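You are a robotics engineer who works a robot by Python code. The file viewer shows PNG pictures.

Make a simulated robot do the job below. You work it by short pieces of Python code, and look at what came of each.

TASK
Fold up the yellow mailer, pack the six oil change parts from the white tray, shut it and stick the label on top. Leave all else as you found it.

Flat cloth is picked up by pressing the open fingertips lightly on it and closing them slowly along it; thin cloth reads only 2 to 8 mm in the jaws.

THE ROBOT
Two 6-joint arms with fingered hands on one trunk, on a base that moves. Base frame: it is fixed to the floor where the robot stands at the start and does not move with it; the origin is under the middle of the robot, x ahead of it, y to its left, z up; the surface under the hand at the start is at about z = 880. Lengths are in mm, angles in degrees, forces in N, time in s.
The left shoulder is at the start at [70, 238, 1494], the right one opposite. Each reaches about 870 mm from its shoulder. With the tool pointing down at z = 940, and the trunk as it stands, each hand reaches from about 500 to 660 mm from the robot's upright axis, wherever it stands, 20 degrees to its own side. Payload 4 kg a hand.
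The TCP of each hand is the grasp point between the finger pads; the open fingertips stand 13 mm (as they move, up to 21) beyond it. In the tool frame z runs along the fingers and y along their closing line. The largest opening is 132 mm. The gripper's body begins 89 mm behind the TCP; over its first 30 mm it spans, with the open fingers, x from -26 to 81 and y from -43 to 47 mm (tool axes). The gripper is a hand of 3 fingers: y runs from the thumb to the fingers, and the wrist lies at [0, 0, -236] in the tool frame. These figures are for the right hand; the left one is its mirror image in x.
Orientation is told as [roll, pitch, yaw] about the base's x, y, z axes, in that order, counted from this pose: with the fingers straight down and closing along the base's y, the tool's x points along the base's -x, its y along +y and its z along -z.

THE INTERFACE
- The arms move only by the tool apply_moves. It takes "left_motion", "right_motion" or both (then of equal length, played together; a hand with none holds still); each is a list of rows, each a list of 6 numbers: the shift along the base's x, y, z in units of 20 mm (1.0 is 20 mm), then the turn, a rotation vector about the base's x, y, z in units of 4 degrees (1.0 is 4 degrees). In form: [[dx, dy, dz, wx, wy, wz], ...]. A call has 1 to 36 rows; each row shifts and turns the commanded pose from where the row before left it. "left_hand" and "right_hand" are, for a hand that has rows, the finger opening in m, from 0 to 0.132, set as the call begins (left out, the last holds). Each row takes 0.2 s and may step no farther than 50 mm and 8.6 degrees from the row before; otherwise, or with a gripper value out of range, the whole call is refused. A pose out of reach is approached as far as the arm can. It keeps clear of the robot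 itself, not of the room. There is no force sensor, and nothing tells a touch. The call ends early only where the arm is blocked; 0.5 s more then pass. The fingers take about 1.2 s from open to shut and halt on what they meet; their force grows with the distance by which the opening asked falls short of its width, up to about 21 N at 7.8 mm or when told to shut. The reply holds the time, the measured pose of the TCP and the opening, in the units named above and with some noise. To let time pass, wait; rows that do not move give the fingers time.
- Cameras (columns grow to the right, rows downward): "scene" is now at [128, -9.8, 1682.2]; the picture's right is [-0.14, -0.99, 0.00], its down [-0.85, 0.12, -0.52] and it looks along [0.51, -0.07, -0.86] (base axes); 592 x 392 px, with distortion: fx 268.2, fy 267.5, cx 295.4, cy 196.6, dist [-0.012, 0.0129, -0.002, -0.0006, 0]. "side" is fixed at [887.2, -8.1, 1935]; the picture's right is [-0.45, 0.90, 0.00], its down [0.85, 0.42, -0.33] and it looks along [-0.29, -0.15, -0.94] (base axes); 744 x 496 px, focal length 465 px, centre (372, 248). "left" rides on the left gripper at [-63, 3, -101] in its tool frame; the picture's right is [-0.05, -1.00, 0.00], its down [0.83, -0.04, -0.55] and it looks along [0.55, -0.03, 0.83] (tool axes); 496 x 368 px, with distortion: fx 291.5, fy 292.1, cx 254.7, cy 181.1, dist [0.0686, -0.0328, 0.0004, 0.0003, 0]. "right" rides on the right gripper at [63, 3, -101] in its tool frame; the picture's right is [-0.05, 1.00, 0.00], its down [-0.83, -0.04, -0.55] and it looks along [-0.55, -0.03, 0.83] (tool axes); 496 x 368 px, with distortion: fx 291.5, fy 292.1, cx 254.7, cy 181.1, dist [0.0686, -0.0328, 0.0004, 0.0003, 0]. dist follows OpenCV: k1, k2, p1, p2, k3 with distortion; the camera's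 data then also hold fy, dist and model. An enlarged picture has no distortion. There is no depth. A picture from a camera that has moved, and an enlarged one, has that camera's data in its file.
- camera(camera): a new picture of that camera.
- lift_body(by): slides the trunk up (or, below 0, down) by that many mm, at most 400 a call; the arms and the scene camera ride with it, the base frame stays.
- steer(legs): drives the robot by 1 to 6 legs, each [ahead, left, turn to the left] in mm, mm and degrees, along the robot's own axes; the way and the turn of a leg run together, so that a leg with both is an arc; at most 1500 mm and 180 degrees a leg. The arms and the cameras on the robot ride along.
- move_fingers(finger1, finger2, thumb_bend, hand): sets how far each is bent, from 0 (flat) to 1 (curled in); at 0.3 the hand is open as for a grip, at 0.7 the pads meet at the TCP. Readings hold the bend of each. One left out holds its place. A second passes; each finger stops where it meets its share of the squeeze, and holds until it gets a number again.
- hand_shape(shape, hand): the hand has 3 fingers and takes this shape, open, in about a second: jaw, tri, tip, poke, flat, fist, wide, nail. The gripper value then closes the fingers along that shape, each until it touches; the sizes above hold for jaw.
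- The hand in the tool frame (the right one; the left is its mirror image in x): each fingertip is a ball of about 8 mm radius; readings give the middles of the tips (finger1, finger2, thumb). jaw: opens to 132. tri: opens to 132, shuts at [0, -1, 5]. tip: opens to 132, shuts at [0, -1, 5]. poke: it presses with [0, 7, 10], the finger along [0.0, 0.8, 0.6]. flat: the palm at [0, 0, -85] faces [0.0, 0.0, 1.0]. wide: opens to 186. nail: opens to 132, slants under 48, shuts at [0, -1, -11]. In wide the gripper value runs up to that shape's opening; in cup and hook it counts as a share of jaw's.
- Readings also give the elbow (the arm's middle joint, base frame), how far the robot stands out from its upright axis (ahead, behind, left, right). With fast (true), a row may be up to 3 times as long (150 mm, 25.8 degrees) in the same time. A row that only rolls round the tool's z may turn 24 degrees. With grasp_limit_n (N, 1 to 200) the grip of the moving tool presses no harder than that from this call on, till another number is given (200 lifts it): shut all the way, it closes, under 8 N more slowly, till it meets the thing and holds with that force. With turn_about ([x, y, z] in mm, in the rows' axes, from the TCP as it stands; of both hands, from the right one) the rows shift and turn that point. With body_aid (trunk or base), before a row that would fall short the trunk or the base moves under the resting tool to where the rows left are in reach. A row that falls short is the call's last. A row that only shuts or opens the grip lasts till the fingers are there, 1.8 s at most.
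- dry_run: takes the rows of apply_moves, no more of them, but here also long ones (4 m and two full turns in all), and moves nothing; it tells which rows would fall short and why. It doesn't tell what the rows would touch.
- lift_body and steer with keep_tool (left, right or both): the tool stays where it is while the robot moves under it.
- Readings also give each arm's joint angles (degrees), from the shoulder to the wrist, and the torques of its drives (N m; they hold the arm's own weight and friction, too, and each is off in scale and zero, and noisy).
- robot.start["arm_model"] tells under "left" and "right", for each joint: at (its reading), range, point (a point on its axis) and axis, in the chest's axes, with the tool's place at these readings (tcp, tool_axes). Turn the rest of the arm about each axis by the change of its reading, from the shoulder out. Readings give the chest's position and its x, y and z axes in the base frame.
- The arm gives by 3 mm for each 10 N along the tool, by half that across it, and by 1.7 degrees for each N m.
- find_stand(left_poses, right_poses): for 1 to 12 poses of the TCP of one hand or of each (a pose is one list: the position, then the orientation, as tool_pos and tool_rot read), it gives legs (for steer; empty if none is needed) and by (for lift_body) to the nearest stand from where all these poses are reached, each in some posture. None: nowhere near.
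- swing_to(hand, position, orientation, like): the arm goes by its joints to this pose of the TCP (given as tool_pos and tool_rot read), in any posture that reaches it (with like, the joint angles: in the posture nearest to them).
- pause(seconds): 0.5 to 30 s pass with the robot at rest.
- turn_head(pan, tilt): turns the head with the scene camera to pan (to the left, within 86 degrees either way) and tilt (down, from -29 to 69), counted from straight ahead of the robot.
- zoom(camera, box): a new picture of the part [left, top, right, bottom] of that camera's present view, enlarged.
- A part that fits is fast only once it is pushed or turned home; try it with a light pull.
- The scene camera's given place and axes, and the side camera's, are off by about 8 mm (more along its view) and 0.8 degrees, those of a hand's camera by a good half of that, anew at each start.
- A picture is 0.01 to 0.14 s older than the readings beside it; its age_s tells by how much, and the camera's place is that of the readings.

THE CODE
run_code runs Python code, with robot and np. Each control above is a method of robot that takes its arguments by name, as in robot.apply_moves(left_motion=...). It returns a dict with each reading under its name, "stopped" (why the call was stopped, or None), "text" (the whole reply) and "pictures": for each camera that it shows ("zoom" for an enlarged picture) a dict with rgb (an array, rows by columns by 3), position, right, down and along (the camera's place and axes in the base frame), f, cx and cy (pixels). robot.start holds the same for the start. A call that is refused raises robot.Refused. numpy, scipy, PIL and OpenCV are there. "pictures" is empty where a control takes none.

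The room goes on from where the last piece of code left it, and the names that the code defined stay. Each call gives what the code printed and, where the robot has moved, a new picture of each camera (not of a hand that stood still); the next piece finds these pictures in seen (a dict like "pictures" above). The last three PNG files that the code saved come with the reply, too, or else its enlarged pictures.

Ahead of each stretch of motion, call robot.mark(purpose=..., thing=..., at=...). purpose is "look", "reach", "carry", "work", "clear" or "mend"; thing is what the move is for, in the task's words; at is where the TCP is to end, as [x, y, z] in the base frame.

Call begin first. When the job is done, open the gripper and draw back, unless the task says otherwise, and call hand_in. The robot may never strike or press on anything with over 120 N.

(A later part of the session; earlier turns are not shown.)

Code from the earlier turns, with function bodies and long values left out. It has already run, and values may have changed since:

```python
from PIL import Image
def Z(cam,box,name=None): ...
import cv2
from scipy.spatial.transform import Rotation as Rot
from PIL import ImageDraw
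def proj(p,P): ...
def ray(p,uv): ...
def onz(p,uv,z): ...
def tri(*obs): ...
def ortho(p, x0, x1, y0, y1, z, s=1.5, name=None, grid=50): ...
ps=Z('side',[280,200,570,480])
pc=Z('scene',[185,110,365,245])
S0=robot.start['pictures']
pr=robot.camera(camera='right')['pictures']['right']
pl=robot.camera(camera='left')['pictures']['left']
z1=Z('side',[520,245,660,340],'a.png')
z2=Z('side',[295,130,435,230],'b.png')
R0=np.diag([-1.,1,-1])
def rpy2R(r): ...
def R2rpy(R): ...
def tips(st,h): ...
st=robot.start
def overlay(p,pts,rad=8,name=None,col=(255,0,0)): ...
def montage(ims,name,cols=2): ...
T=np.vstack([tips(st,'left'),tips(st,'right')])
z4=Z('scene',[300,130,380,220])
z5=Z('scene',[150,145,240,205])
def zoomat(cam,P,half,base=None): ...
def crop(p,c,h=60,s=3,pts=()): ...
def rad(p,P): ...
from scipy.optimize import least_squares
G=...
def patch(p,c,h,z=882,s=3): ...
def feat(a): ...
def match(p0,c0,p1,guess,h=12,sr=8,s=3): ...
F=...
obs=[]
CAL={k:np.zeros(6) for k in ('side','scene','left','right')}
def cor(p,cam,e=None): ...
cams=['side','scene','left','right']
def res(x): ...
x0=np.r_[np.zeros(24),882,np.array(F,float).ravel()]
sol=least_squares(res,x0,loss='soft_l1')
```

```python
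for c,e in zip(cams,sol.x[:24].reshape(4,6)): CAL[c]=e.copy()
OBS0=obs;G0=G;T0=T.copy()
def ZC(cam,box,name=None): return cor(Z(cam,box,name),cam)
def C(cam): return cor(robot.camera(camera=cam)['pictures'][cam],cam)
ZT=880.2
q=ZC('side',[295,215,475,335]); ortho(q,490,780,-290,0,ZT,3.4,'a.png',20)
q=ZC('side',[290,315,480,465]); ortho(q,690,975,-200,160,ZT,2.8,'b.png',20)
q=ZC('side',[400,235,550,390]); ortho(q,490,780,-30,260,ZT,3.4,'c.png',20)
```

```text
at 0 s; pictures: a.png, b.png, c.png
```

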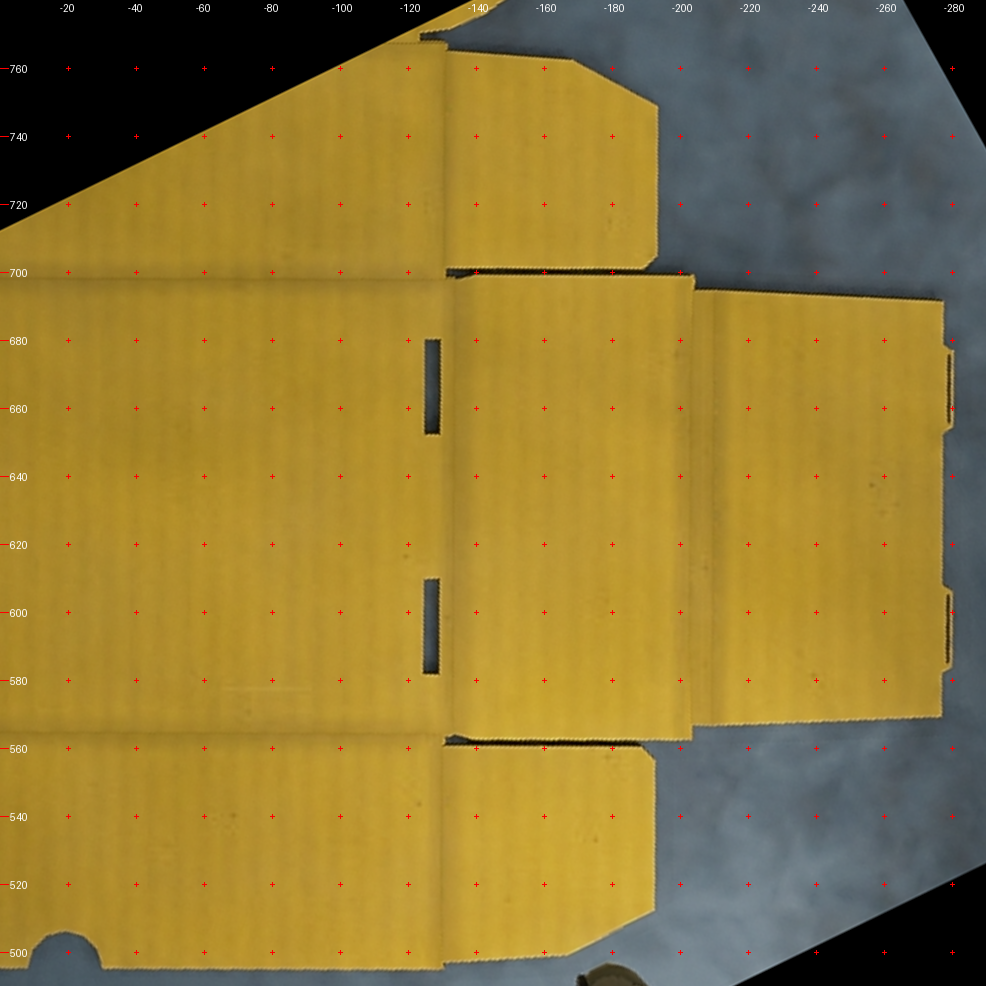

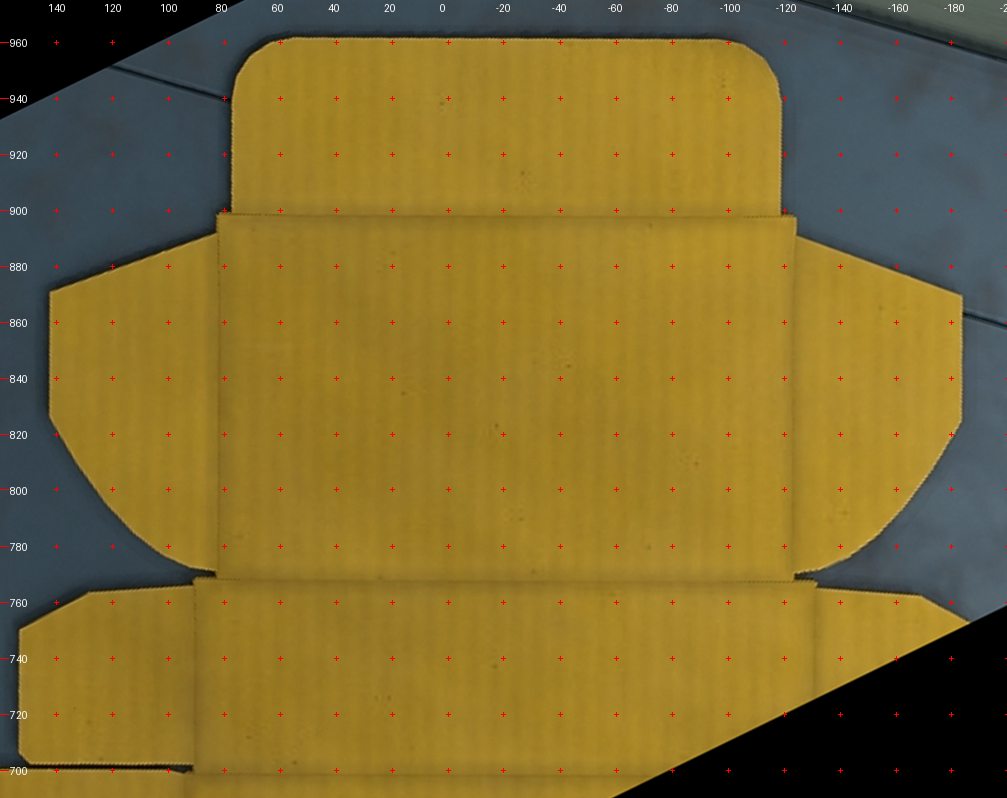

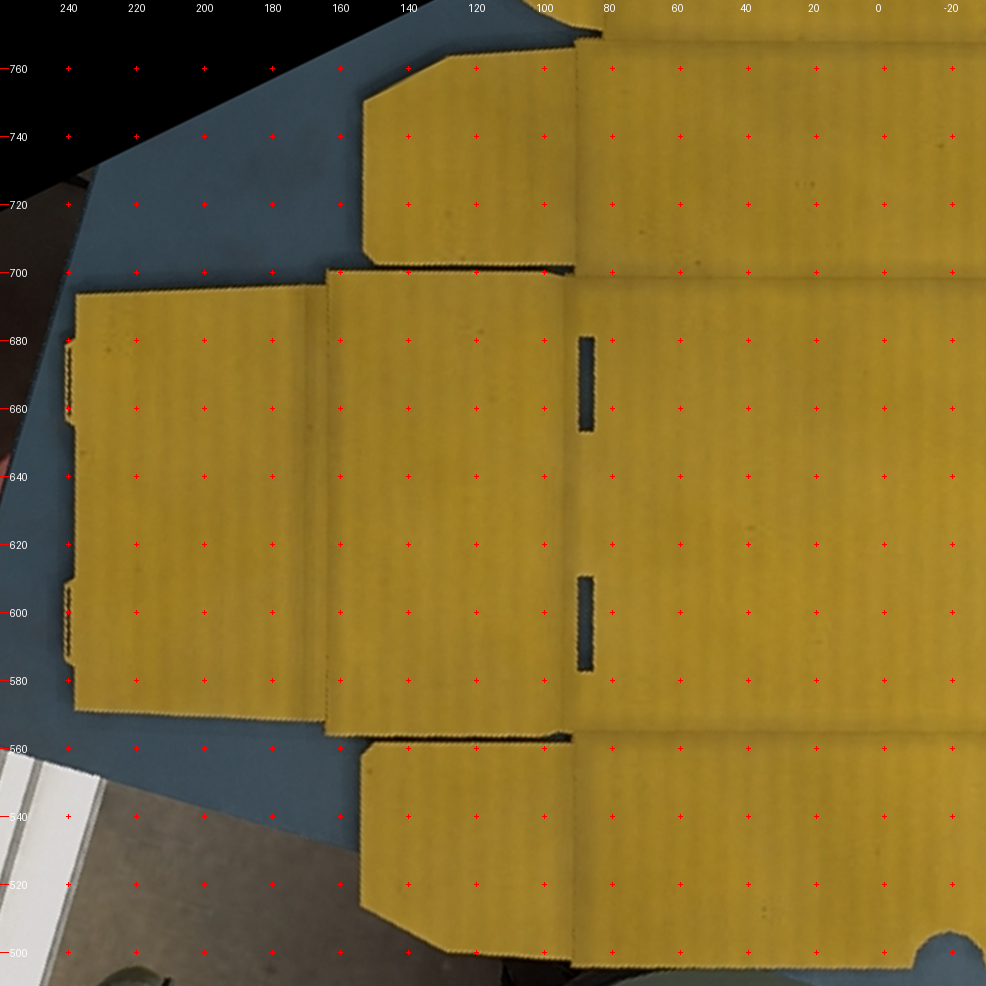

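```python
def gridimg(p,name,s=1,step=50):
    I=Image.fromarray(p['rgb']); 
    if s!=1: I=I.resize((int(I.width*s),int(I.height*s)),Image.BICUBIC)
    D=ImageDraw.Draw(I);H,W=p['rgb'].shape[:2]
    for u in range(0,W,step):
        D.text(((u+.5)*s+2,2),str(u),fill=(0,255,0))
        for v in range(0,H,step):
            x,y=(u+.5)*s,(v+.5)*s;D.line([(x-3,y),(x+3,y)],fill=(0,255,0));D.line([(x,y-3),(x,y+3)],fill=(0,255,0))
    for v in range(step,H,step): D.text((4,(v+.5)*s+2),str(v),fill=(0,255,0))
    if name:I.save(name)
    return I
side=C('side');scene=C('scene');lc=C('left');rc=C('right')
gridimg(side,'a.png',2);gridimg(scene,'b.png',2);gridimg(lc,'c.png',2)
```

```text
at 0 s; pictures: a.png, b.png, c.png
```

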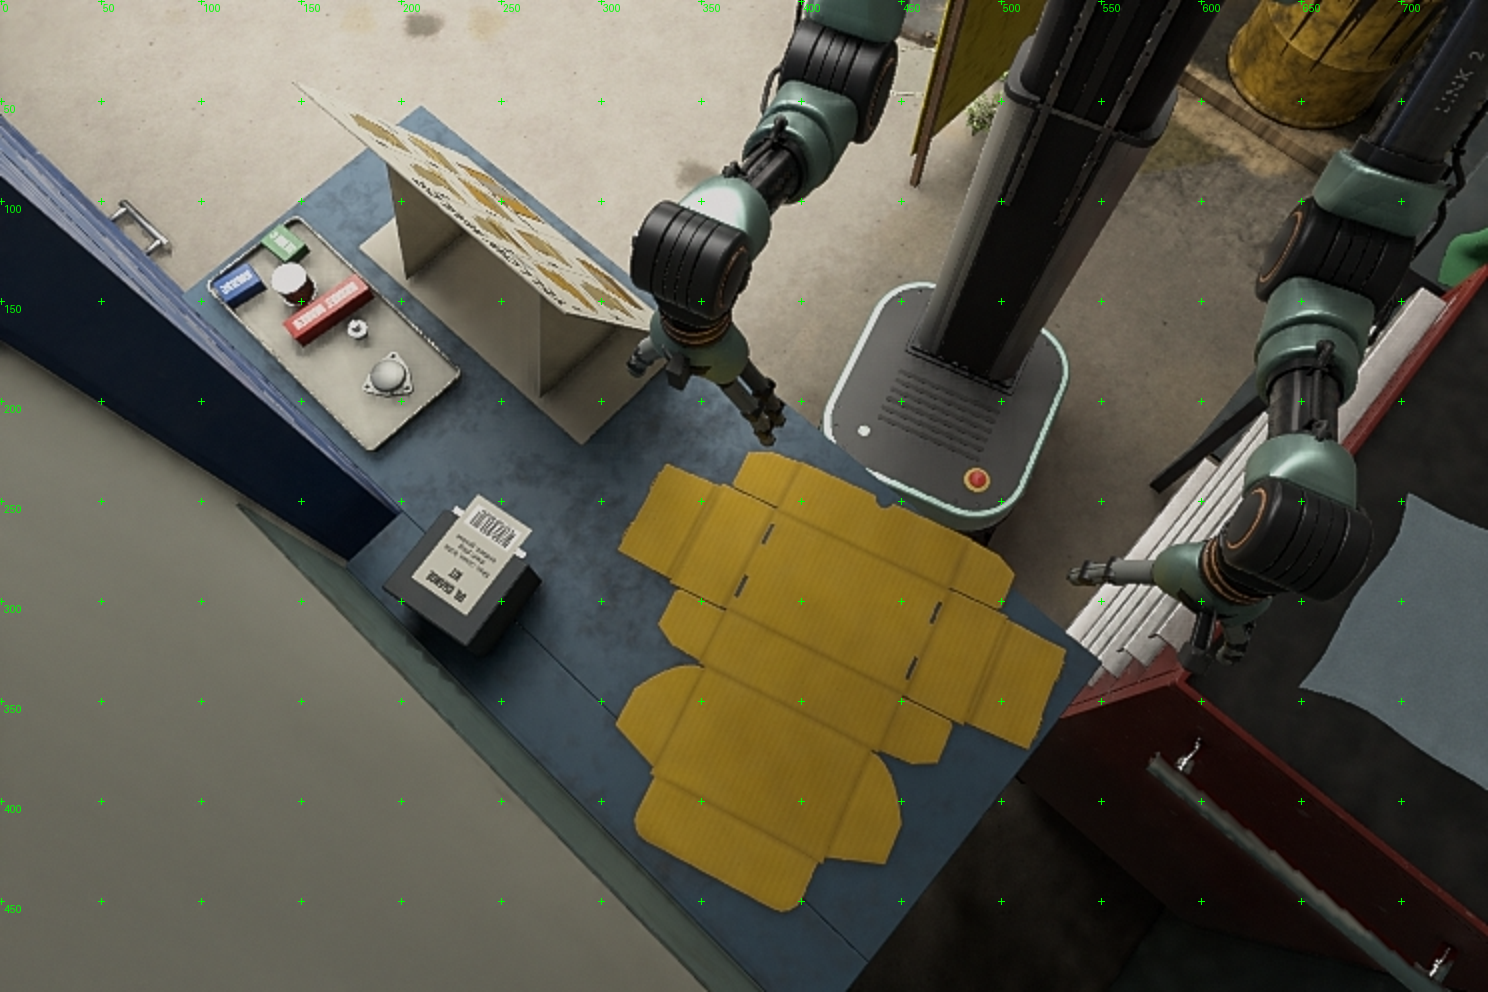

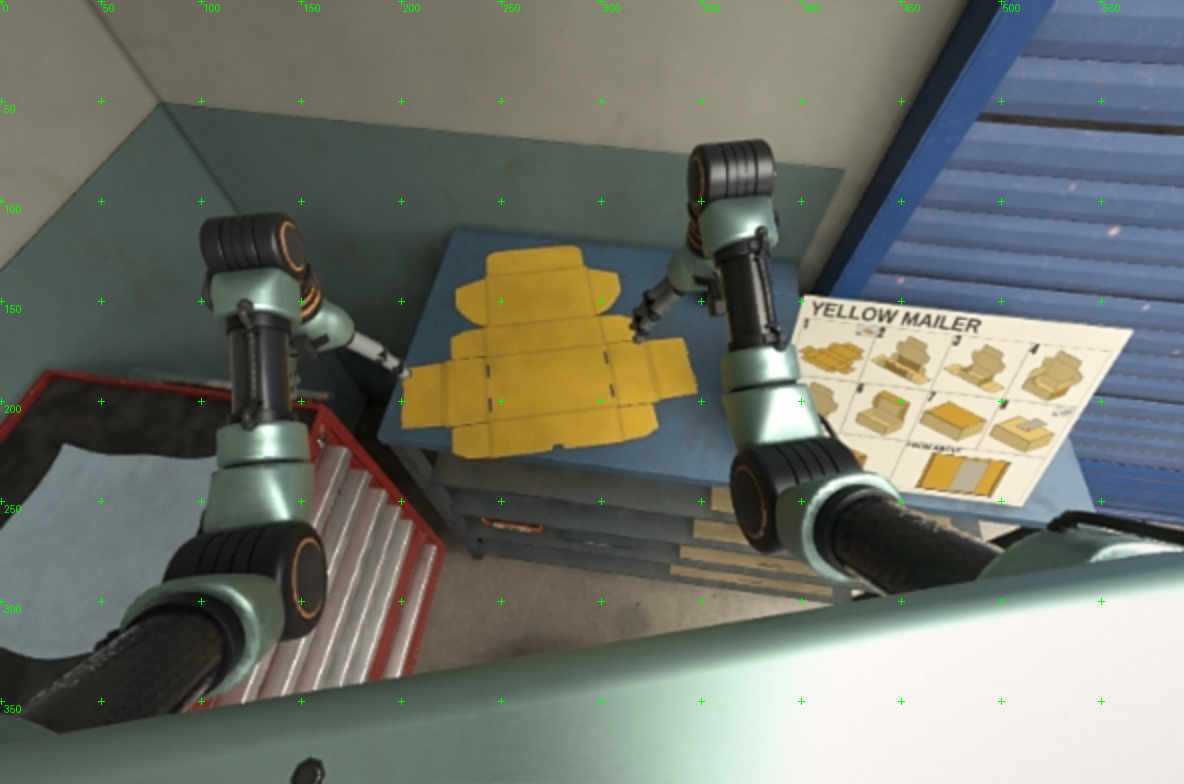

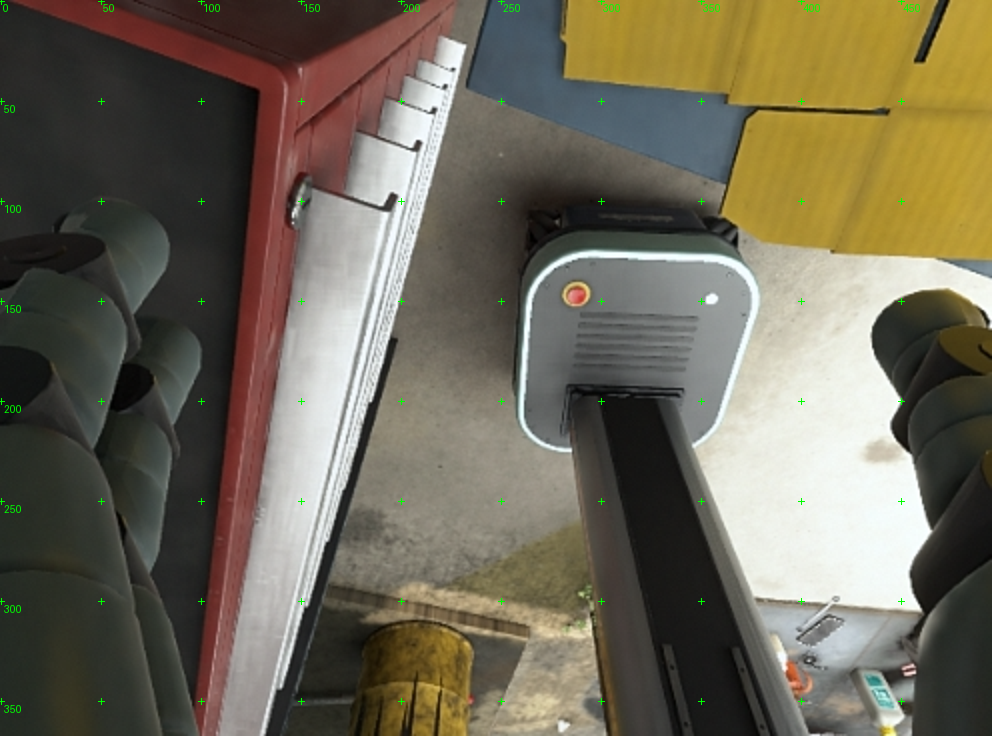

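```python
np.set_printoptions(precision=1,suppress=True)
h=lambda *a:(a[0]/2-.25,a[1]/2-.25)
print('chest corner',tri((side,h(1178,674)),(scene,h(325,407)),(lc,h(298,68))))
print('sign TL',tri((side,h(566,313)),(scene,h(805,295))))
print('sign TR',tri((side,h(293,82)),(scene,h(1133,329))))
print('sign BR',onz(scene,h(1025,506),885))
print('table FL',tri((side,h(1101,662)),(scene,h(380,440)),(lc,h(468,88))))
for n,u in dict(FR=(421,105),mid=(800,415),BR=(184,295),post1=(400,513),post2=(348,562),left=(847,990),plate1=(582,444),plate2=(360,246),plate3=(660,380)).items(): print(n,onz(side,h(*u),878))
print('BL',onz(scene,h(455,229),878),'B2',onz(scene,h(797,265),878))
b=tri((side,h(977,480)),(lc,h(576,295)));print('estop',b)
for u in [(640,250),(757,300),(524,330)]: print('base',onz(lc,h(*u),b[0][2]-15))
print('wall stripe end',tri((side,h(238,504)),(scene,h(843,169))))
print('chest edge',onz(side,h(1475,290),990))
AM=robot.start['arm_model']
def fk(hd,q):
    m=AM[hd];R=np.eye(3);t=np.zeros(3);pts=[];axs=[]
    for i in range(7):
        p=np.array(m['point'][i]);a=np.array(m['axis'][i])
        pts.append(R@p+t);axs.append(R@a)
        if i==2: continue
        Ri=Rot.from_rotvec(a/np.linalg.norm(a)*np.radians(q[i]-m['at'][i])).as_matrix()
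        t=R@(p-Ri@p)+t;R=R@Ri
    return R@np.array(m['tcp'])+t,R@np.array(m['tool_axes']).T,np.array(pts),np.array(axs)
IDX=[0,1,3,4,5,6]
def ik(hd,P,R,q0,ch,it=40):
    cp,cR=ch;P=cR.T@(np.array(P,float)-cp);R=cR.T@R
    q=np.array(q0,float);rg=np.array(AM[hd]['range'])
    for _ in range(it):
        p,Rq,pts,axs=fk(hd,q)
        e=np.r_[P-p,200*Rot.from_matrix(R@Rq.T).as_rotvec()]
        if np.linalg.norm(e)<.2:break
        J=np.array([np.r_[np.cross(axs[i],p-pts[i]),200*axs[i]] for i in IDX]).T
        d=np.linalg.solve(J.T@J+9*np.eye(6),J.T@e);d*=min(1,.3/np.abs(d).max())
        q[IDX]+=np.degrees(d);q=np.clip(q,rg[:,0],rg[:,1])
    return q,np.linalg.norm(e),pts@cR.T+cp
def chest(st): return np.array(st['chest position']),np.array(st['chest axes']).T
def stand(x,y,hdg,dz=0):
    Rz=Rot.from_euler('z',hdg,degrees=True).as_matrix(); return np.array([x,y,1494+dz])+Rz@[5.7,0,0],Rz
for hd in('left','right'):
    print(ik(hd,st[hd+'_tool_pos'],rpy2R(st[hd+'_tool_rot']),st[hd+'_joint angles'],chest(st))[:2])
```

```text
chest corner (array([576.7, 326.3, 972.6]), [4.9, 1.8, 6.3])
sign TL (array([ 553.4, -370.5, 1145.9]), [0.6, 0.6])
sign TR (array([ 437.1, -771.8, 1146.6]), [1.1, 1.1])
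sign BR [ 290.5 -738.4  885. ]
table FL (array([562.7, 279.9, 866.7]), [1.1, 1.6, 0.4])
FR [ 239.3 -841.2  878. ]
mid [ 438.  -158.2  878. ]
BR [ 635.3 -954.5  878. ]
post1 [ 764.7 -536.1  878. ]
post2 [ 843.  -558.1  878. ]
left [997.1 154.7 878. ]
plate1 [ 590.8 -383.2  878. ]
plate2 [ 471.9 -788.8  878. ]
plate3 [ 471.7 -337.3  878. ]
BL [1044.5  139.6  878. ] B2 [ 843.2 -558.5  878. ]
estop (array([132. , 120.9, 227.3]), [2.9, 2.9])
base [213.2  18.5 212.3]
base [ 125.9 -209.6  212.3]
base [ 42.3 209.5 212.3]
wall stripe end (array([ 851.6, -566.6, 1101.7]), [2.0, 2.0])
chest edge [ -1.9 497.  990. ]
(array([  28.6,    2.7,    0. ,   81.4,    2.5, -110.1,   89.5]), np.float64(0.02739531390573363))
(array([  30.7,   -3. ,    0. ,   84.3,   -2.8, -114.9,  -89.7]), np.float64(0.03810607162461794))
at 0 s; pictures: none, as the robot has not moved
```

```python
Rl=rpy2R(st['left_tool_rot']);Pl=np.array(st['left_tool_pos'])
for n,a,b in [('base',(303,215),(165,152)),('pip',(194,213),(262,207)),('dip',(131,217),(319,252)),('tip',(100,229),(345,273))]:
    X,e=tri((cor(z1,'side'),a),(cor(z5,'scene'),b));print(n,Rl.T@(X-Pl),e)
a=ZC('side',[520,300,640,400]);gridimg(a,'a.png',1.3)
b=ZC('scene',[115,175,205,235]);gridimg(b,'b.png',1.6)
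c=ZC('left',[110,0,270,120]);gridimg(c,'c.png',1.8)
```

```text
base [ -1.7 -35.4 -85.6] [1.0, 1.0]
pip [ -0.8 -58.4 -45.7] [0.7, 0.7]
dip [  0.9 -70.7 -12.9] [0.3, 0.3]
tip [ -0.8 -75.3   7. ] [0.1, 0.1]
at 0 s; pictures: a.png, b.png, c.png
```

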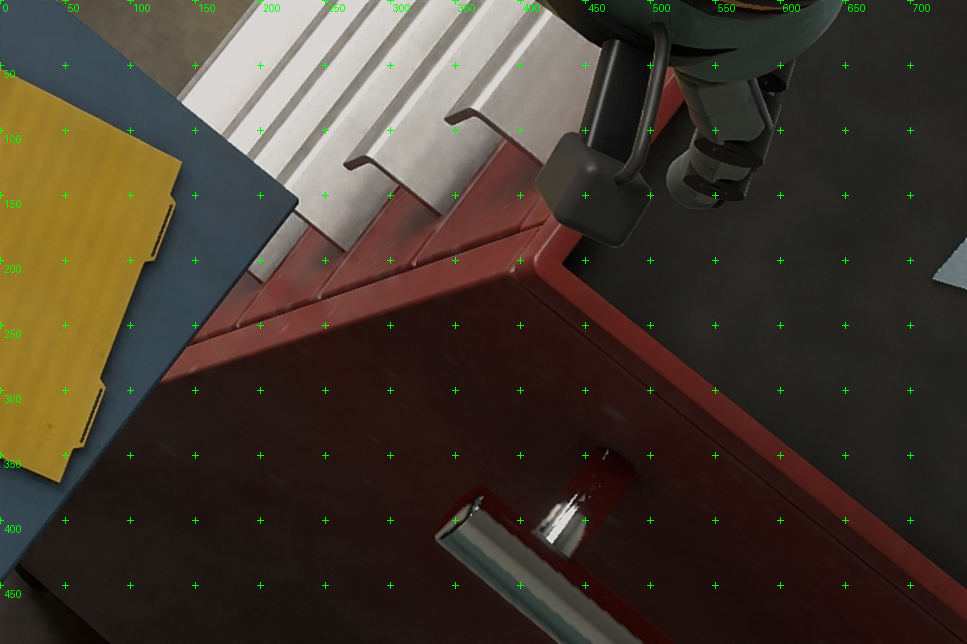

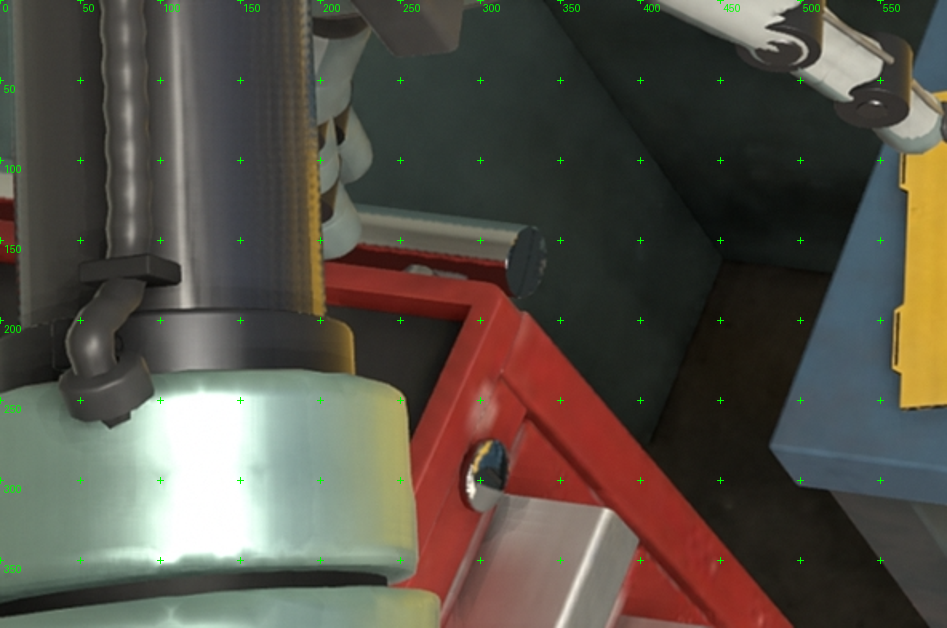

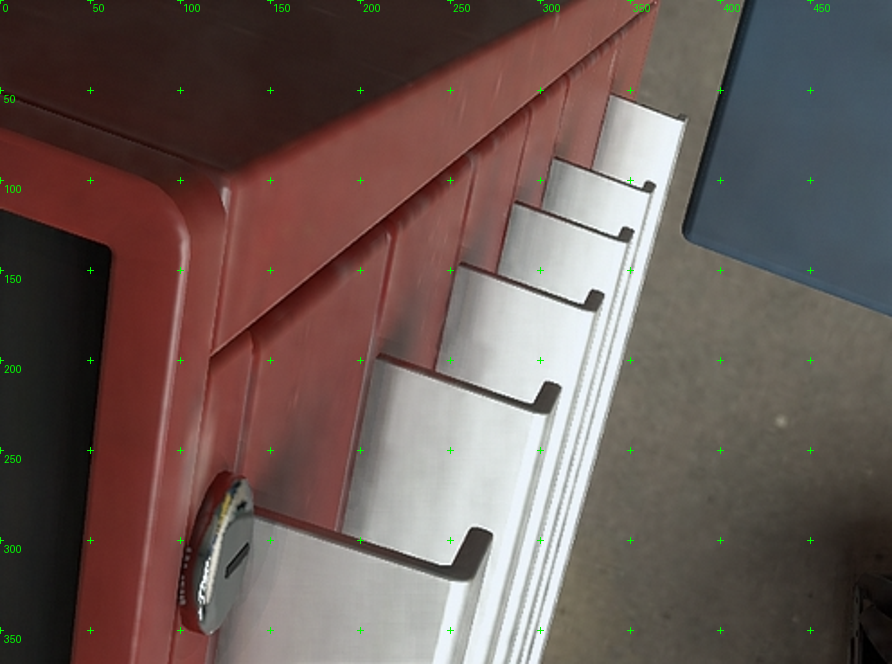

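```python
print('inner corner',tri((a,(434,205)),(b,(292,191)),(c,(61,139))))
print('outer corner',tri((a,(396,207)),(b,(326,195)),(c,(126,103))))
print('pull',tri((a,(362,85)),(b,(381,319)),(c,(261,321))))
print('side handle end',tri((a,(353,395)),(b,(329,163))))
print('table',tri((a,(229,155)),(b,(482,278)),(c,(379,133))))
```

```text
inner corner (array([575.5, 338.3, 968. ]), [0.7, 0.4, 0.5])
outer corner (array([579.7, 328.8, 954.3]), [1.0, 0.6, 0.5])
pull (array([524.5, 309.5, 924.7]), [0.9, 0.5, 0.7])
side handle end (array([643.8, 362. , 882. ]), [0.7, 0.7])
table (array([565.1, 280. , 877.2]), [0.7, 1.2, 1.3])
at 0 s; pictures: none, as the robot has not moved
```

```python
def unit(v): v=np.array(v,float); return v/np.linalg.norm(v)
def ori(z,y):
    z=unit(z);y=np.array(y,float);y=unit(y-z*(y@z));return np.array([np.cross(y,z),y,z]).T
def ikbest(hd,P,R,ch,q0=None):
    sg=1 if hd=='left' else -1
    best=None
    seeds=[q0] if q0 is not None else [[20,5,0,70,r,-70,t*sg] for r in(0,60,-60) for t in(90,0,-90)]
    for s_ in seeds:
        q,e,pts=ik(hd,P,R,s_,ch)
        sc=e*10+abs(q[4])*.01
        if best is None or sc<best[0]: best=(sc,q,e,pts)
    return best[1:]
K=[('right','hold1',(632,-40,890),(0.53,0.35,-0.77),(0,1,0)),('right','hold1b',(647,35,890),(0.53,0.35,-0.77),(0,1,0)),('right','hold2',(620,10,890),(0.1,0.4,-0.9),(0,1,0)),
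('left','wing0',(885,195,895),(0.45,-0.78,-0.42),(0,0,-1)),('left','wing45',(800,170,1000),(0.1,-0.9,-0.4),(1,0,-1)),('left','wing115',(640,150,1000),(-0.1,-0.9,-0.4),(1,0,0.4)),
('left','front0',(495,125,866),(0.8,-0.35,-0.45),(0,1,0)),('left','front115',(565,125,925),(0.7,-0.3,-0.65),(0,1,0)),
('left','earF',(545,190,915),(0,-0.2,-1),(0,1,0)),('left','earB',(695,190,915),(0,-0.3,-1),(0,1,0)),('left','flap0',(680,280,890),(0.2,-0.8,-0.5),(0,1,0)),('left','pinch',(620,152,915),(0,0,-1),(0,1,0))]
for sd in [(130,45,0,-60),(170,50,-16,-60),(200,50,-16,-60),(170,50,-16,-130)]:
    print(sd);ch=stand(*sd)
    for hd,n,P,z,y in K:
        q,e,pts=ikbest(hd,P,ori(z,y),ch);print('  ',n,np.round(q[IDX]),round(e,1),'elbow',np.round(pts[3]),'wrist',np.round(pts[5]))
```

```text
(130, 45, 0, -60)
   hold1 [  -7.  -12.   94.   14.  -55. -106.] 0.0 elbow [ 193. -125. 1120.] wrist [ 506. -123. 1072.]
   hold1b [  -4.  -23.   86.    3.  -51. -106.] 0.3 elbow [ 212.  -68. 1138.] wrist [ 521.  -48. 1072.]
   hold2 [  9. -15.  80.   9. -83. -90.] 0.0 elbow [ 281. -108. 1135.] wrist [ 596.  -86. 1105.]
   wing0 [ 52.   7.   2.  82. -55.  64.] 81.3 elbow [ 442.  322. 1225.] wrist [ 708.  360. 1056.]
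   wing45 [ 57.   8.   6.  70. -81.  14.] 37.2 elbow [ 458.  330. 1247.] wrist [ 746.  375. 1122.]
   wing115 [ 23.   9.  60.  74. -98. -28.] 0.0 elbow [ 354.  335. 1156.] wrist [ 664.  365. 1096.]
   front0 [-35. -13.  94.  81. -22.  -4.] 0.0 elbow [  47.  211. 1161.] wrist [302. 209. 974.]
   front115 [-27. -21. 109.  16. -42.  57.] 0.0 elbow [  93.  169. 1154.] wrist [ 400.  196. 1078.]
   earF [  -0.   -9.  101.    2. -101.   90.] 0.0 elbow [ 229.  231. 1118.] wrist [ 545.  236. 1147.]
   earB [ 28.  -3.  62.  14. -90.  91.] 0.0 elbow [ 379.  267. 1167.] wrist [ 695.  258. 1141.]
   flap0 [ 31.  18.  27.  78. -79.  37.] 0.0 elbow [ 386.  383. 1191.] wrist [ 631.  476. 1013.]
   pinch [ 14. -19.  81. -19. -96.  93.] 0.0 elbow [ 304.  178. 1148.] wrist [ 620.  152. 1151.]
(170, 50, -16, -60)
   hold1 [  -8.  -23.   89. -164.   58.   56.] 20.0 elbow [ 199.  -75. 1138.] wrist [ 499. -146. 1063.]
   hold1b [  -8.  -23.   83. -164.   52.   56.] 86.9 elbow [ 198.  -75. 1138.] wrist [ 492. -132. 1035.]
   hold2 [   8.  -23.   74.   -6.  -82. -102.] 94.5 elbow [ 276.  -98. 1147.] wrist [ 584. -139. 1084.]
   wing0 [ 38.  22.  10. 102. -61.  59.] 26.7 elbow [ 502.  327. 1190.] wrist [ 759.  367. 1010.]
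   wing45 [ 21.  28.  53.  94. -80.  33.] 0.0 elbow [ 472.  368. 1183.] wrist [ 776.  385. 1096.]
   wing115 [ -5.  33.  86. 100. -80. -22.] 0.0 elbow [ 360.  423. 1164.] wrist [ 664.  365. 1096.]
   front0 [-47.  -9.  98. 137. -14. -49.] 0.0 elbow [  86.  269. 1198.] wrist [302. 209. 974.]
   front115 [-42. -10. 119.  12. -29.  80.] 0.0 elbow [ 106.  257. 1181.] wrist [ 400.  196. 1078.]
   earF [-20.  13. 119.  23. -94. 113.] 0.0 elbow [ 250.  351. 1131.] wrist [ 545.  236. 1147.]
   earB [  5.  18.  91.  34. -92. 107.] 0.0 elbow [ 388.  338. 1134.] wrist [ 695.  258. 1141.]
   flap0 [  -6.   37.   62.  -72.   67. -135.] 0.0 elbow [ 362.  443. 1177.] wrist [ 631.  476. 1013.]
   pinch [  -2.   -3.  104.   -3. -102.  105.] 0.0 elbow [ 317.  236. 1114.] wrist [ 620.  152. 1151.]
(200, 50, -16, -60)
   hold1 [ -13.  -23.   94. -164.   59.   53.] 22.0 elbow [ 200.  -67. 1141.] wrist [ 496. -149. 1061.]
   hold1b [ -14.  -23.   89. -164.   53.   51.] 95.3 elbow [ 196.  -66. 1141.] wrist [ 486. -135. 1034.]
   hold2 [   1.  -23.   82.   -8.  -84. -105.] 113.4 elbow [ 273.  -88. 1140.] wrist [ 579. -147. 1082.]
   wing0 [ 31.  22.  20. 102. -60.  63.] 0.0 elbow [ 539.  327. 1196.] wrist [778. 381. 995.]
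   wing45 [ 13.  30.  64.  97. -78.  36.] 0.0 elbow [ 469.  387. 1172.] wrist [ 776.  385. 1096.]
   wing115 [-11.  35.  92. 102. -76. -22.] 0.0 elbow [ 365.  439. 1170.] wrist [ 664.  365. 1096.]
   front0 [-51. -10.  98. -38.  18. 124.] 0.0 elbow [ 101.  265. 1212.] wrist [302. 209. 974.]
   front115 [-48. -13. 120.  16. -26.  73.] 0.0 elbow [ 112.  247. 1202.] wrist [ 400.  196. 1078.]
   earF [-25.  12. 123.  21. -92. 113.] 0.0 elbow [ 250.  352. 1138.] wrist [ 545.  236. 1147.]
   earB [ -0.  19.  97.  35. -92. 110.] 0.0 elbow [ 392.  348. 1131.] wrist [ 695.  258. 1141.]
   flap0 [ -13.   39.   68.  -69.   64. -135.] 0.0 elbow [ 365.  458. 1184.] wrist [ 631.  476. 1013.]
   pinch [  -7.   -6.  109.   -6. -102.  104.] 0.0 elbow [ 316.  232. 1114.] wrist [ 620.  152. 1151.]
(170, 50, -16, -130)
   hold1 [ -10.  -23.  103.    0.  -70. -126.] 107.4 elbow [ 189.  -73. 1069.] wrist [ 488. -175. 1054.]
   hold1b [ -11.  -23.  102.  -13.  -68. -130.] 243.5 elbow [ 181.  -70. 1069.] wrist [ 480. -171. 1041.]
   hold2 [   6.  -23.   89.  -13.  -96. -104.] 158.9 elbow [ 267.  -95. 1075.] wrist [ 575. -169. 1077.]
   wing0 [ 25.  26.  43.  95. -59.  84.] 0.0 elbow [ 487.  351. 1116.] wrist [778. 381. 995.]
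   wing45 [  18.   33.   69.  -83.   80. -134.] 0.0 elbow [ 460.  396. 1119.] wrist [ 776.  385. 1096.]
   wing115 [ -7.  41.  98. 106. -76. -12.] 0.0 elbow [ 363.  462. 1122.] wrist [ 664.  365. 1095.]
   front0 [-56. -13. 115.  96. -13. -10.] 0.0 elbow [  53.  257. 1163.] wrist [302. 209. 974.]
   front115 [-46. -16. 133.  10. -40.  77.] 0.0 elbow [  89.  231. 1127.] wrist [ 400.  196. 1078.]
   earF [ -18.   18.  129.   29. -104.  121.] 0.0 elbow [ 271.  373. 1066.] wrist [ 545.  236. 1147.]
   earB [   7.   22.  101.   39. -101.  114.] 0.0 elbow [ 401.  354. 1073.] wrist [ 695.  258. 1141.]
   flap0 [ -15.   47.   79.  -65.   61. -125.] 0.0 elbow [ 344.  492. 1146.] wrist [ 631.  476. 1013.]
   pinch [   1.   -4.  114.   -4. -115.  104.] 0.0 elbow [ 331.  227. 1045.] wrist [ 620.  152. 1151.]
at 0 s; pictures: none, as the robot has not moved
```

```python
from scipy.interpolate import PchipInterpolator, CubicSpline
from scipy.spatial.transform import RotationSpline, Slerp
def Rx(a):return Rot.from_euler('x',a,degrees=True).as_matrix()
def Ry(a):return Rot.from_euler('y',a,degrees=True).as_matrix()
def Rz(a):return Rot.from_euler('z',a,degrees=True).as_matrix()
ST=robot.start; CMD={}
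def sync(hs=('left','right')):
    for hd in hs: CMD[hd]=(np.array(ST[hd+'_tool_pos'],float),rpy2R(ST[hd+'_tool_rot']))
sync()
def show(r=None,hs=('left','right')):
    r=r or ST
    print('t',r['time_s'],'stopped',r['stopped'],'base',r['robot x, y, heading'],'chest z',r['chest position'][2])
    for hd in hs:
        P=np.array(r[hd+'_tool_pos']);R=rpy2R(r[hd+'_tool_rot'])
        print(hd,P,'err',P-CMD[hd][0],Rot.from_matrix(R@CMD[hd][1].T).as_rotvec(degrees=True),'w',r[hd+'_width'],'q',np.array(r[hd+'_joint angles'])[IDX],'\n    tq',[r[hd+'_joint torques'][i] for i in IDX],'tips',r[hd+'_fingertips'])
def ang(A,B): return np.degrees(Rot.from_matrix(A@B.T).magnitude())
def path(keys,v=30,w=7.5,n=None,ease=True):
    """keys: list of (P,R) or (P,R,v); the first is the start. Smooth rows."""
    P=np.array([k[0] for k in keys],float);Rs=Rot.from_matrix([k[1] for k in keys])
    dt=[max(np.linalg.norm(P[i+1]-P[i])/(keys[i+1][2] if len(keys[i+1])>2 else v),ang(keys[i+1][1],keys[i][1])/w,.05) for i in range(len(P)-1)]
    t=np.r_[0,np.cumsum(dt)];fp=PchipInterpolator(t,P);sl=Slerp(t,Rs)
    N=n or max(1,int(np.ceil(t[-1]-1e-6))+(1 if ease and t[-1]>2 else 0))
    while True:
        wt=np.ones(N)
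        if ease and N>3: wt[0]=wt[-1]=.5
        tt=np.minimum(np.cumsum(wt)/wt.sum()*t[-1],t[-1])
        out=[(fp(x),sl(x).as_matrix()) for x in tt];al=[keys[0]]+out
        if n or all(np.linalg.norm(b[0]-a[0])<48 and ang(a[1],b[1])<8.4 for a,b in zip(al,al[1:])): return out
        N+=1
def rows(hd,poses,start=None):
    P,R=start or CMD[hd];o=[]
    for p,r in [(x[0],x[1]) for x in poses]:
        o.append([float(x) for x in np.r_[(p-P)/20,Rot.from_matrix(r@R.T).as_rotvec(degrees=True)/4]]);P,R=p,r
    return o
def pad(L,R):
    if L and R:
        n=max(len(L),len(R));L=L+[L[-1]]*(n-len(L));R=R+[R[-1]]*(n-len(R))
    return L,R
def dry(L=None,R=None):
    L,R=pad(L,R);k={}
    if L:k['left_motion']=rows('left',L[:36])
    if R:k['right_motion']=rows('right',R[:36])
    print(robot.dry_run(**k)['text'])
def go(L=None,R=None,lw=None,rw=None,quiet=False,**kw):
    global ST
    L,R=pad(L,R);n=len(L or R)
    for i in range(0,n,36):
        k=dict(kw)
        if L:
            k['left_motion']=rows('left',L[i:i+36])
            if lw is not None and i==0:k['left_hand']=lw/1000
        if R:
            k['right_motion']=rows('right',R[i:i+36])
            if rw is not None and i==0:k['right_hand']=rw/1000
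        ST=robot.apply_moves(**k)
        if L:CMD['left']=tuple(L[i:i+36][-1][:2])
        if R:CMD['right']=tuple(R[i:i+36][-1][:2])
        if ST['stopped']: print(ST['text']);break
    if not quiet: show(hs=[h_ for h_,x in(('left',L),('right',R)) if x])
    return not ST['stopped']
# ---- mailer model: u ahead, v left, w up from the inner face
BOX=dict(c=np.array([631.7,-19.8,880.2]),yaw=-0.3)
ANG={k:0. for k in 'front back lid tuck wingL wingR eFL eFR eBL eBR oL oR sL sR iL iR'.split()}
def BR(b=None): return Rz((b or BOX)['yaw'])
def B(p,b=None): b=b or BOX; return b['c']+np.array(p,float)@BR(b).T
def Bi(P,b=None): b=b or BOX; return (np.array(P,float)-b['c'])@BR(b)
def panels(A=None,b=None):
    A=dict(ANG,**(A or {}));b=b or BOX;out={}
    def child(F,o,d,a):   # frame: x away from the hinge, z inner normal
        Rl=Rz(d)@Ry(-a);return (F[0]+F[1]@np.array([*o,0.]),F[1]@Rl)
    F0=(b['c']-[0,0,1],BR(b));rect=lambda l,w:[(0,-w),(l,-w),(l,w),(0,w)]
    out['base']=(F0,[(-67,-113.5),(67,-113.5),(67,113.5),(-67,113.5)])
    Ff=child(F0,(-67,0),180,A['front']);Fb=child(F0,(67,0),0,A['back'])
    out['front']=(Ff,rect(69.3,111));out['back']=(Fb,rect(69.3,111))
    Fl=child(Fb,(69.3,0),0,A['lid']);out['lid']=(Fl,rect(130,103))
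    out['tuck']=(child(Fl,(130,0),0,A['tuck']),[(0,-98),(42,-98),(57,-91),(63,-76),(63,76),(57,91),(42,98),(0,98)])
    ear=[(0,2.7),(58,2.7),(62.3,7),(62.3,51),(37,64.5),(0,67)];wing=[(0,2.5),(10,4),(22,10),(36,22),(48,38),(60,58),(60,102),(0,123.5)]
    for n,F,sg,poly,off in(('eBL',Fb,1,ear,111),('eBR',Fb,-1,ear,111),('eFL',Ff,-1,ear,111),('eFR',Ff,1,ear,111),('wingL',Fl,1,wing,103),('wingR',Fl,-1,wing,103)):
        out[n]=(child(F,(0,sg*off),90*sg,A[n]),[(x,-sg*y) for x,y in poly])
    for s_,sg in(('L',1),('R',-1)):
        Fo=child(F0,(0,sg*113.5),90*sg,A['o'+s_]);out['o'+s_]=(Fo,rect(70,68.5))
        Fs=child(Fo,(70,0),0,A['s'+s_]);out['s'+s_]=(Fs,rect(6.3,64))
        out['i'+s_]=(child(Fs,(6.3,0),0,A['i'+s_]),[(0,-64),(67.7,-61.5),(67.7,61.5),(0,64)])
    return out
def pverts(pn): (o,R),poly=pn; return o+np.c_[np.array(poly,float),np.zeros(len(poly))]@R.T
def pdist(pn,X):
    (o,R),poly=pn;L=(X-o)@R;V=np.array(poly,float);W=np.roll(V,-1,0);E=W-V
    D=L[:,None,:2]-V;t=np.clip((D*E).sum(-1)/(E*E).sum(-1),0,1);d=np.linalg.norm(D-t[...,None]*E,axis=-1).min(1)
    cr=E[:,0]*D[...,1]-E[:,1]*D[...,0];ins=(cr>=0).all(1)|(cr<=0).all(1)
    return np.hypot(np.where(ins,0,d),L[:,2])-1
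def drawbox(p,name=None,A=None,b=None,s=1,only=None,I=None):
    I=I or Image.fromarray(p['rgb'])
    if s!=1:I=I.resize((int(I.width*s),int(I.height*s)),Image.BICUBIC)
    D=ImageDraw.Draw(I)
    for n,pn in panels(A,b).items():
        if only and n not in only: continue
        uv=(proj(p,pverts(pn))+.5)*s;D.line([tuple(x) for x in np.r_[uv,uv[:1]]],fill=(255,0,60))
    if name:I.save(name)
    return I
TN=np.array([np.cos(np.radians(-15.9)),np.sin(np.radians(-15.9)),0]);TE=np.array([TN[1],-TN[0],0]);TO=np.array([565.3,280,0])
def ds(P): P=np.array(P,float); return np.stack([(P-TO)@TN,(P-TO)@TE,P[...,2]],-1)
def unds(d,s,z): return TO+d*TN+s*TE+[0,0,z]
def boxd(Q,lo,hi):
    q=np.maximum(np.array(lo)-Q,Q-np.array(hi));return np.linalg.norm(np.maximum(q,0),axis=-1)+np.minimum(q.max(-1),0)
SG=[np.array(x) for x in([553.4,-370.5,1146],[437.1,-771.8,1146.6],[290.5,-738.4,885])]
_ex=unit(SG[1]-SG[0]);_ey=unit((SG[2]-SG[1])-_ex*((SG[2]-SG[1])@_ex))
SIGN=((SG[0],np.array([_ex,_ey,np.cross(_ex,_ey)]).T),[(0,0),(420,0),(420,305),(0,305)])
def env(X):
    Q=ds(X)
    return dict(table=boxd(Q,(0,0,840),(500,1168,878)),chest=np.minimum(boxd(Q,(-750,-520,0),(2,-50,970)),boxd(Q,(-700,-60,0),(-45,-15,928))),
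      handle=boxd(Q,(38,-480,868),(68,-98,896)),wall=np.where(Q[:,1]<728,503-Q[:,0],np.maximum(412-Q[:,0],0))+0,sign=pdist(SIGN,X)-2,disp=boxd(Q,(365,540,870),(490,690,960)))
def fchain(w,shape='jaw'):
    y=w/2+8.5;f=np.clip((y-8.5)/66,0,1)
    return np.array([(35,-86),(38+f*20.4,-41-f*4.7),(y+12-f*16,-10.5-f*2.4),(y,4.6)])
def spheres(hd,P,R,w,shape='jaw',arm=None):
    m=1 if hd=='right' else -1;S=[];ch=fchain(w,shape)
    for n,x,sg in(('f1',12*m,1),('f2',-12*m,1),('th',0,-1)):
        S.append((n+'tip',[x,sg*ch[3][0],ch[3][1]],8))
        for k in range(3):
            for t in((0,.25,.5,.75) if k<2 else (0,.5)):
                y,z=ch[k]+(ch[k+1]-ch[k])*t;S.append((n,[x,sg*y,z],[11.5,10.5,9.5][k] if t==0 else [10.5,9.5,8.5][k]))
    for y in(-20,0,20):
        for z in(-112,-130):S.append(('palm',[0,y,z],28))
    for z in(-150,-175,-200):S.append(('neck',[0,0,z],38))
    S+=[('wrist',[0,0,-236],52),('cam',[66*m,3,-104],20),('cam',[42*m,3,-120],14),('lamp',[-30*m,0,-125],16)]
    N=[s[0] for s in S];X=P+np.array([s[1] for s in S],float)@R.T;r=np.array([s[2] for s in S],float)
    if arm is not None:
        e,wr,sh=arm[3],arm[5],arm[1];ex=[('fore',e+(wr-e)*t,rr) for t,rr in((0,58),(.15,55),(.3,50),(.45,42),(.6,40),(.75,45),(.87,46))]+[('upper',sh+(e-sh)*t,52) for t in(.4,.6,.8)]
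        N+=[x[0] for x in ex];X=np.r_[X,[x[1] for x in ex]];r=np.r_[r,[x[2] for x in ex]]
    return N,X,r
def check(hd,poses,w,A=None,b=None,other=None,ch=None,q0=None,lim=8,shape='jaw',every=1,box=True):
    ch=ch or chest(ST);q=q0 if q0 is not None else ST[hd+'_joint angles']
    for i,ps_ in enumerate(poses):
        P,R=ps_[:2];q,e,pts=ik(hd,P,R,q,ch)
        if i%every and i!=len(poses)-1 and e<1: continue
        N,X,r=spheres(hd,P,R,w[i] if np.ndim(w) else w,shape,pts);D=env(X)
        if box: D.update({n:pdist(pn,X) for n,pn in panels(A[i] if isinstance(A,list) else A,b[i] if isinstance(b,list) else b).items()})
        if other is not None:
            o=other[min(i,len(other)-1)] if isinstance(other,list) else other
            N2,X2,r2=spheres('left' if hd=='right' else 'right',*o);D['OTHER']=(np.linalg.norm(X[:,None]-X2,axis=-1)-r2).min(1)
        msg=[f"{k}:{N[(d-r).argmin()]}:{(d-r).min():.0f}" for k,d in D.items() if (d-r).min()<(lim if k in ANG or k in('base','table') else max(lim,20))]
        print(i,np.round(P).astype(int),np.round(q[IDX]).astype(int),'IK!%.0f'%e if e>1 else '',' '.join(msg))
    return q
# planned places
B1=dict(c=np.array([615,35,880.2]),yaw=12.)
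def hold2pt(b,cen,w=110,tilt=35,az=25,press=0):
    y=w/2+8.5;f1=np.array([12,y,5.]);th=np.array([0,-y,4.3])
    R=BR(b)@Rz(az)@Ry(-tilt)@R0;d=R@(f1-th);ax=unit(np.cross(d,[0,0,1]))
    R=Rot.from_rotvec(-ax*np.arcsin(d[2]/np.linalg.norm(d))).as_matrix()@R
    return B([*cen,8-press],b)-R@(f1+th)/2,R
H0=hold2pt(BOX,(0,-15));H1=hold2pt(B1,(0,-15))
ch=stand(170,80,0,-100)
check('right',[H0,H1],110,b=[BOX,B1],ch=ch)
check('right',[H1]*3,110,A=[dict(back=a) for a in(100,115,125)],b=B1,ch=ch)
for n in('wingL','iL','oL','front','tuck','base'): print(n,ds(pverts(panels(None,B1)[n]))[:,:2].round().tolist())
```

```text
0 [634 -34 895] [ -13  -14  110    7  -67 -121]  table:thtip:2 base:thtip:-0
1 [620  21 895] [ -13  -21  108    7  -71 -136]  table:thtip:2 base:thtip:-0
0 [620  21 895] [ -13  -21  108    7  -71 -136]  table:thtip:2 base:thtip:-0
1 [620  21 895] [ -13  -21  108    7  -71 -136]  table:thtip:2 base:thtip:-0
2 [620  21 895] [ -13  -21  108    7  -71 -136]  table:thtip:2 base:thtip:-0 lid:lamp:-10 tuck:wrist:-21
wingL [[189.0, 66.0], [186.0, 56.0], [186.0, 43.0], [190.0, 25.0], [198.0, 7.0], [210.0, -13.0], [249.0, -34.0], [296.0, 9.0]]
iL [[83.0, 24.0], [49.0, -34.0], [-60.0, 23.0], [-30.0, 84.0]]
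oL [[122.0, 90.0], [90.0, 28.0], [-31.0, 92.0], [1.0, 154.0]]
front [[4.0, 155.0], [-57.0, 188.0], [46.0, 384.0], [108.0, 351.0]]
tuck [[396.0, 184.0], [433.0, 164.0], [443.0, 151.0], [442.0, 135.0], [370.0, 1.0], [358.0, -10.0], [342.0, -9.0], [304.0, 11.0]]
base [[109.0, 354.0], [227.0, 291.0], [121.0, 90.0], [3.0, 153.0]]
at 0 s; pictures: none, as the robot has not moved
```

```python
robot.mark(purpose='reach',thing='yellow mailer',at=[728,-139,1004])
ST=robot.steer(legs=[[171,80,0]]); print(ST['text'][:200])
ST=robot.lift_body(by=-100); sync(); show()
```

```text
time_s: 2.2
left_tool_pos: [729.4, 337.2, 1069.9]
left_tool_rot: [0.0, 0.2, 0.2]
left_width: 132.0
left_shape: jaw
left_bend: [0.3, 0.3, 0.3]
left_fingertips: [[-12.1, 74.4, 4.9], [11.8, 74.1, 4.5], [
t 3.9 stopped None base [170.4, 75.6, 0.1] chest z 1393.4
left [728.1 336.9 971.4] err [0. 0. 0.] [0. 0. 0.] w 132.0 q [  28.3    2.5   82.4    2.4 -110.6   89.6] 
    tq [12.03, 1.9, 6.05, -0.08, 0.16, 0.07] tips [[-12.1, 74.4, 4.9], [11.8, 74.1, 4.5], [0.0, -75.0, 4.2]]
right [ 732.3 -136.5 1004.8] err [0. 0. 0.] [0. 0. 0.] w 131.9 q [  30.5   -2.8   85.4   -2.7 -115.6  -89.8] 
    tq [17.07, -0.86, 5.92, 0.1, 0.0, -0.03] tips [[12.1, 74.2, 5.6], [-12.0, 73.3, 5.4], [-0.8, -75.5, 3.3]]
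at 4 s; pictures: scene, right, left, side
```

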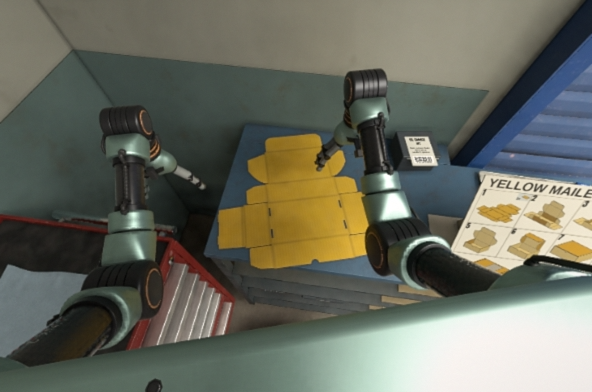

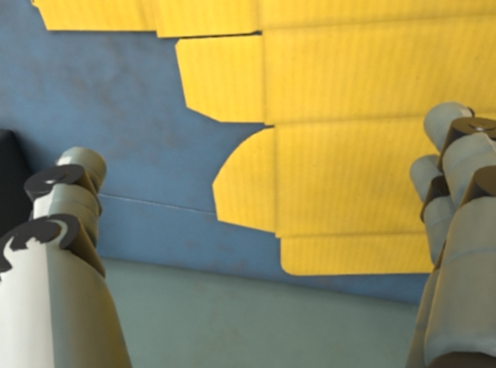

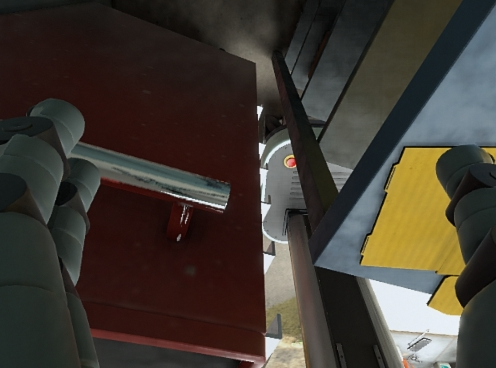

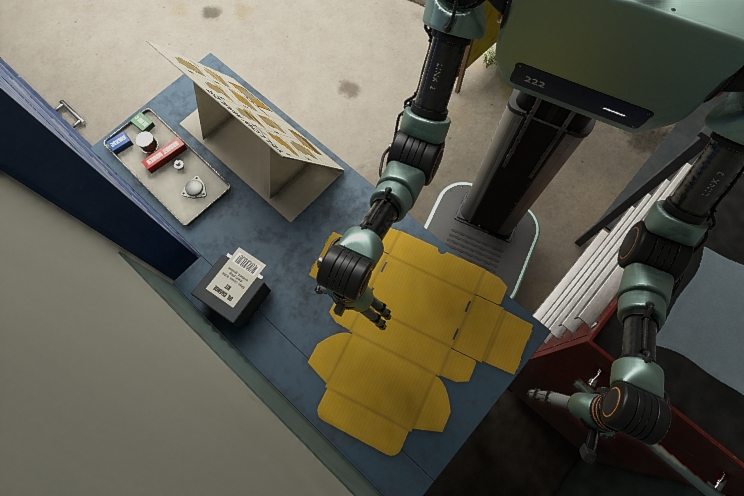

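```python
def views(name='a.png',A=None,b=None,cen=None,half=(130,85),hands=('left','right'),tipsh=True,draw=True):
    cen=B([40,0,40],b) if cen is None else np.array(cen,float); ims=[];V={}
    for cam,hf in zip(('side','scene'),half):
        base=robot.camera(camera=cam)['pictures'][cam]
        V[cam]=cor(zoomat(cam,cen,hf,cor(base,cam)),cam)
    for hd in hands: V[hd]=C(hd)
    for k,p in V.items():
        s=744/p['rgb'].shape[1]
        I=drawbox(p,None,A,b,s) if draw else Image.fromarray(p['rgb']).resize((744,int(p['rgb'].shape[0]*s)),Image.BICUBIC)
        if tipsh:
            D=ImageDraw.Draw(I)
            for P in np.vstack([tips(ST,'left'),tips(ST,'right')]):
                if (P-p['position'])@p['along']>20:
                    u,v=(proj(p,P)+.5)*s;r=rad(p,P)*s;D.ellipse([u-r,v-r,u+r,v+r],outline=(0,255,255))
        ims.append(I)
    montage(ims,name);return V
V=views()
def lidpose(th,r,v,phi,beta,b,gap=0,w=44):
    t=np.radians(th);rh=np.array([np.cos(t),0,np.sin(t)]);no=np.array([np.sin(t),0,-np.cos(t)]);vh=np.array([0,1.,0])
    p,bt=np.radians(phi),np.radians(beta)
    R=BR(b)@ori(-vh*np.cos(p)*np.cos(bt)+rh*np.cos(p)*np.sin(bt)+no*np.sin(p),no)
    mid=B(np.array([67,0,-1])+rh*r+vh*v+no*(9+gap),b)
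    return mid-R@[0,w/2+8.5,4.6],R
LP=[lidpose(0,152,215,22,15,B1,10),lidpose(0,152,151,22,15,B1,10),lidpose(0,152,151,22,15,B1,3),lidpose(10,152,148,20,15,B1,3),lidpose(25,145,135,14,12,B1,3),lidpose(45,125,105,4,5,B1,0),lidpose(70,108,92,0,0,B1),lidpose(90,105,92,0,0,B1),lidpose(115,105,92,0,0,B1)]
check('left',LP,44,A=[dict(back=a) for a in(0,0,0,10,25,45,70,90,115)],b=B1,other=(*H1,110))
```

```text
0 [788 284 890] [ 32  15  29  89 -70  68]  chest:fore:-1
1 [801 222 890] [ 32   9  32  85 -65  71]  table:f2tip:-2 chest:fore:13
2 [801 222 897] [ 30   9  36  84 -65  74]  table:f2tip:-2 chest:fore:15 wingL:f2:2
3 [796 219 924] [ 23  10  49  89 -63  69]  table:f2tip:6 chest:fore:9 wingL:f2:2
4 [774 204 958] [ 18  10  56  98 -66  51]  chest:fore:-6 wingL:f1tip:3
5 [729 169 983] [ 17   8  56 103 -77  28]  chest:fore:-15 lid:f2tip:0 wingL:f1tip:0
6 [677 147 988] [ 10   7  67  99 -81   7]  chest:wrist:-16 lid:f1tip:0 wingL:f1:3
7 [639 139 984] [  3   7  75  99 -80 -12]  chest:wrist:-38 lid:f1tip:0 wingL:f1:3
8 [598 130 965] [ -4   6  79  99 -80 -40]  chest:wrist:-57 lid:f2tip:0 wingL:f1:3
at 4 s; pictures: a.png
```

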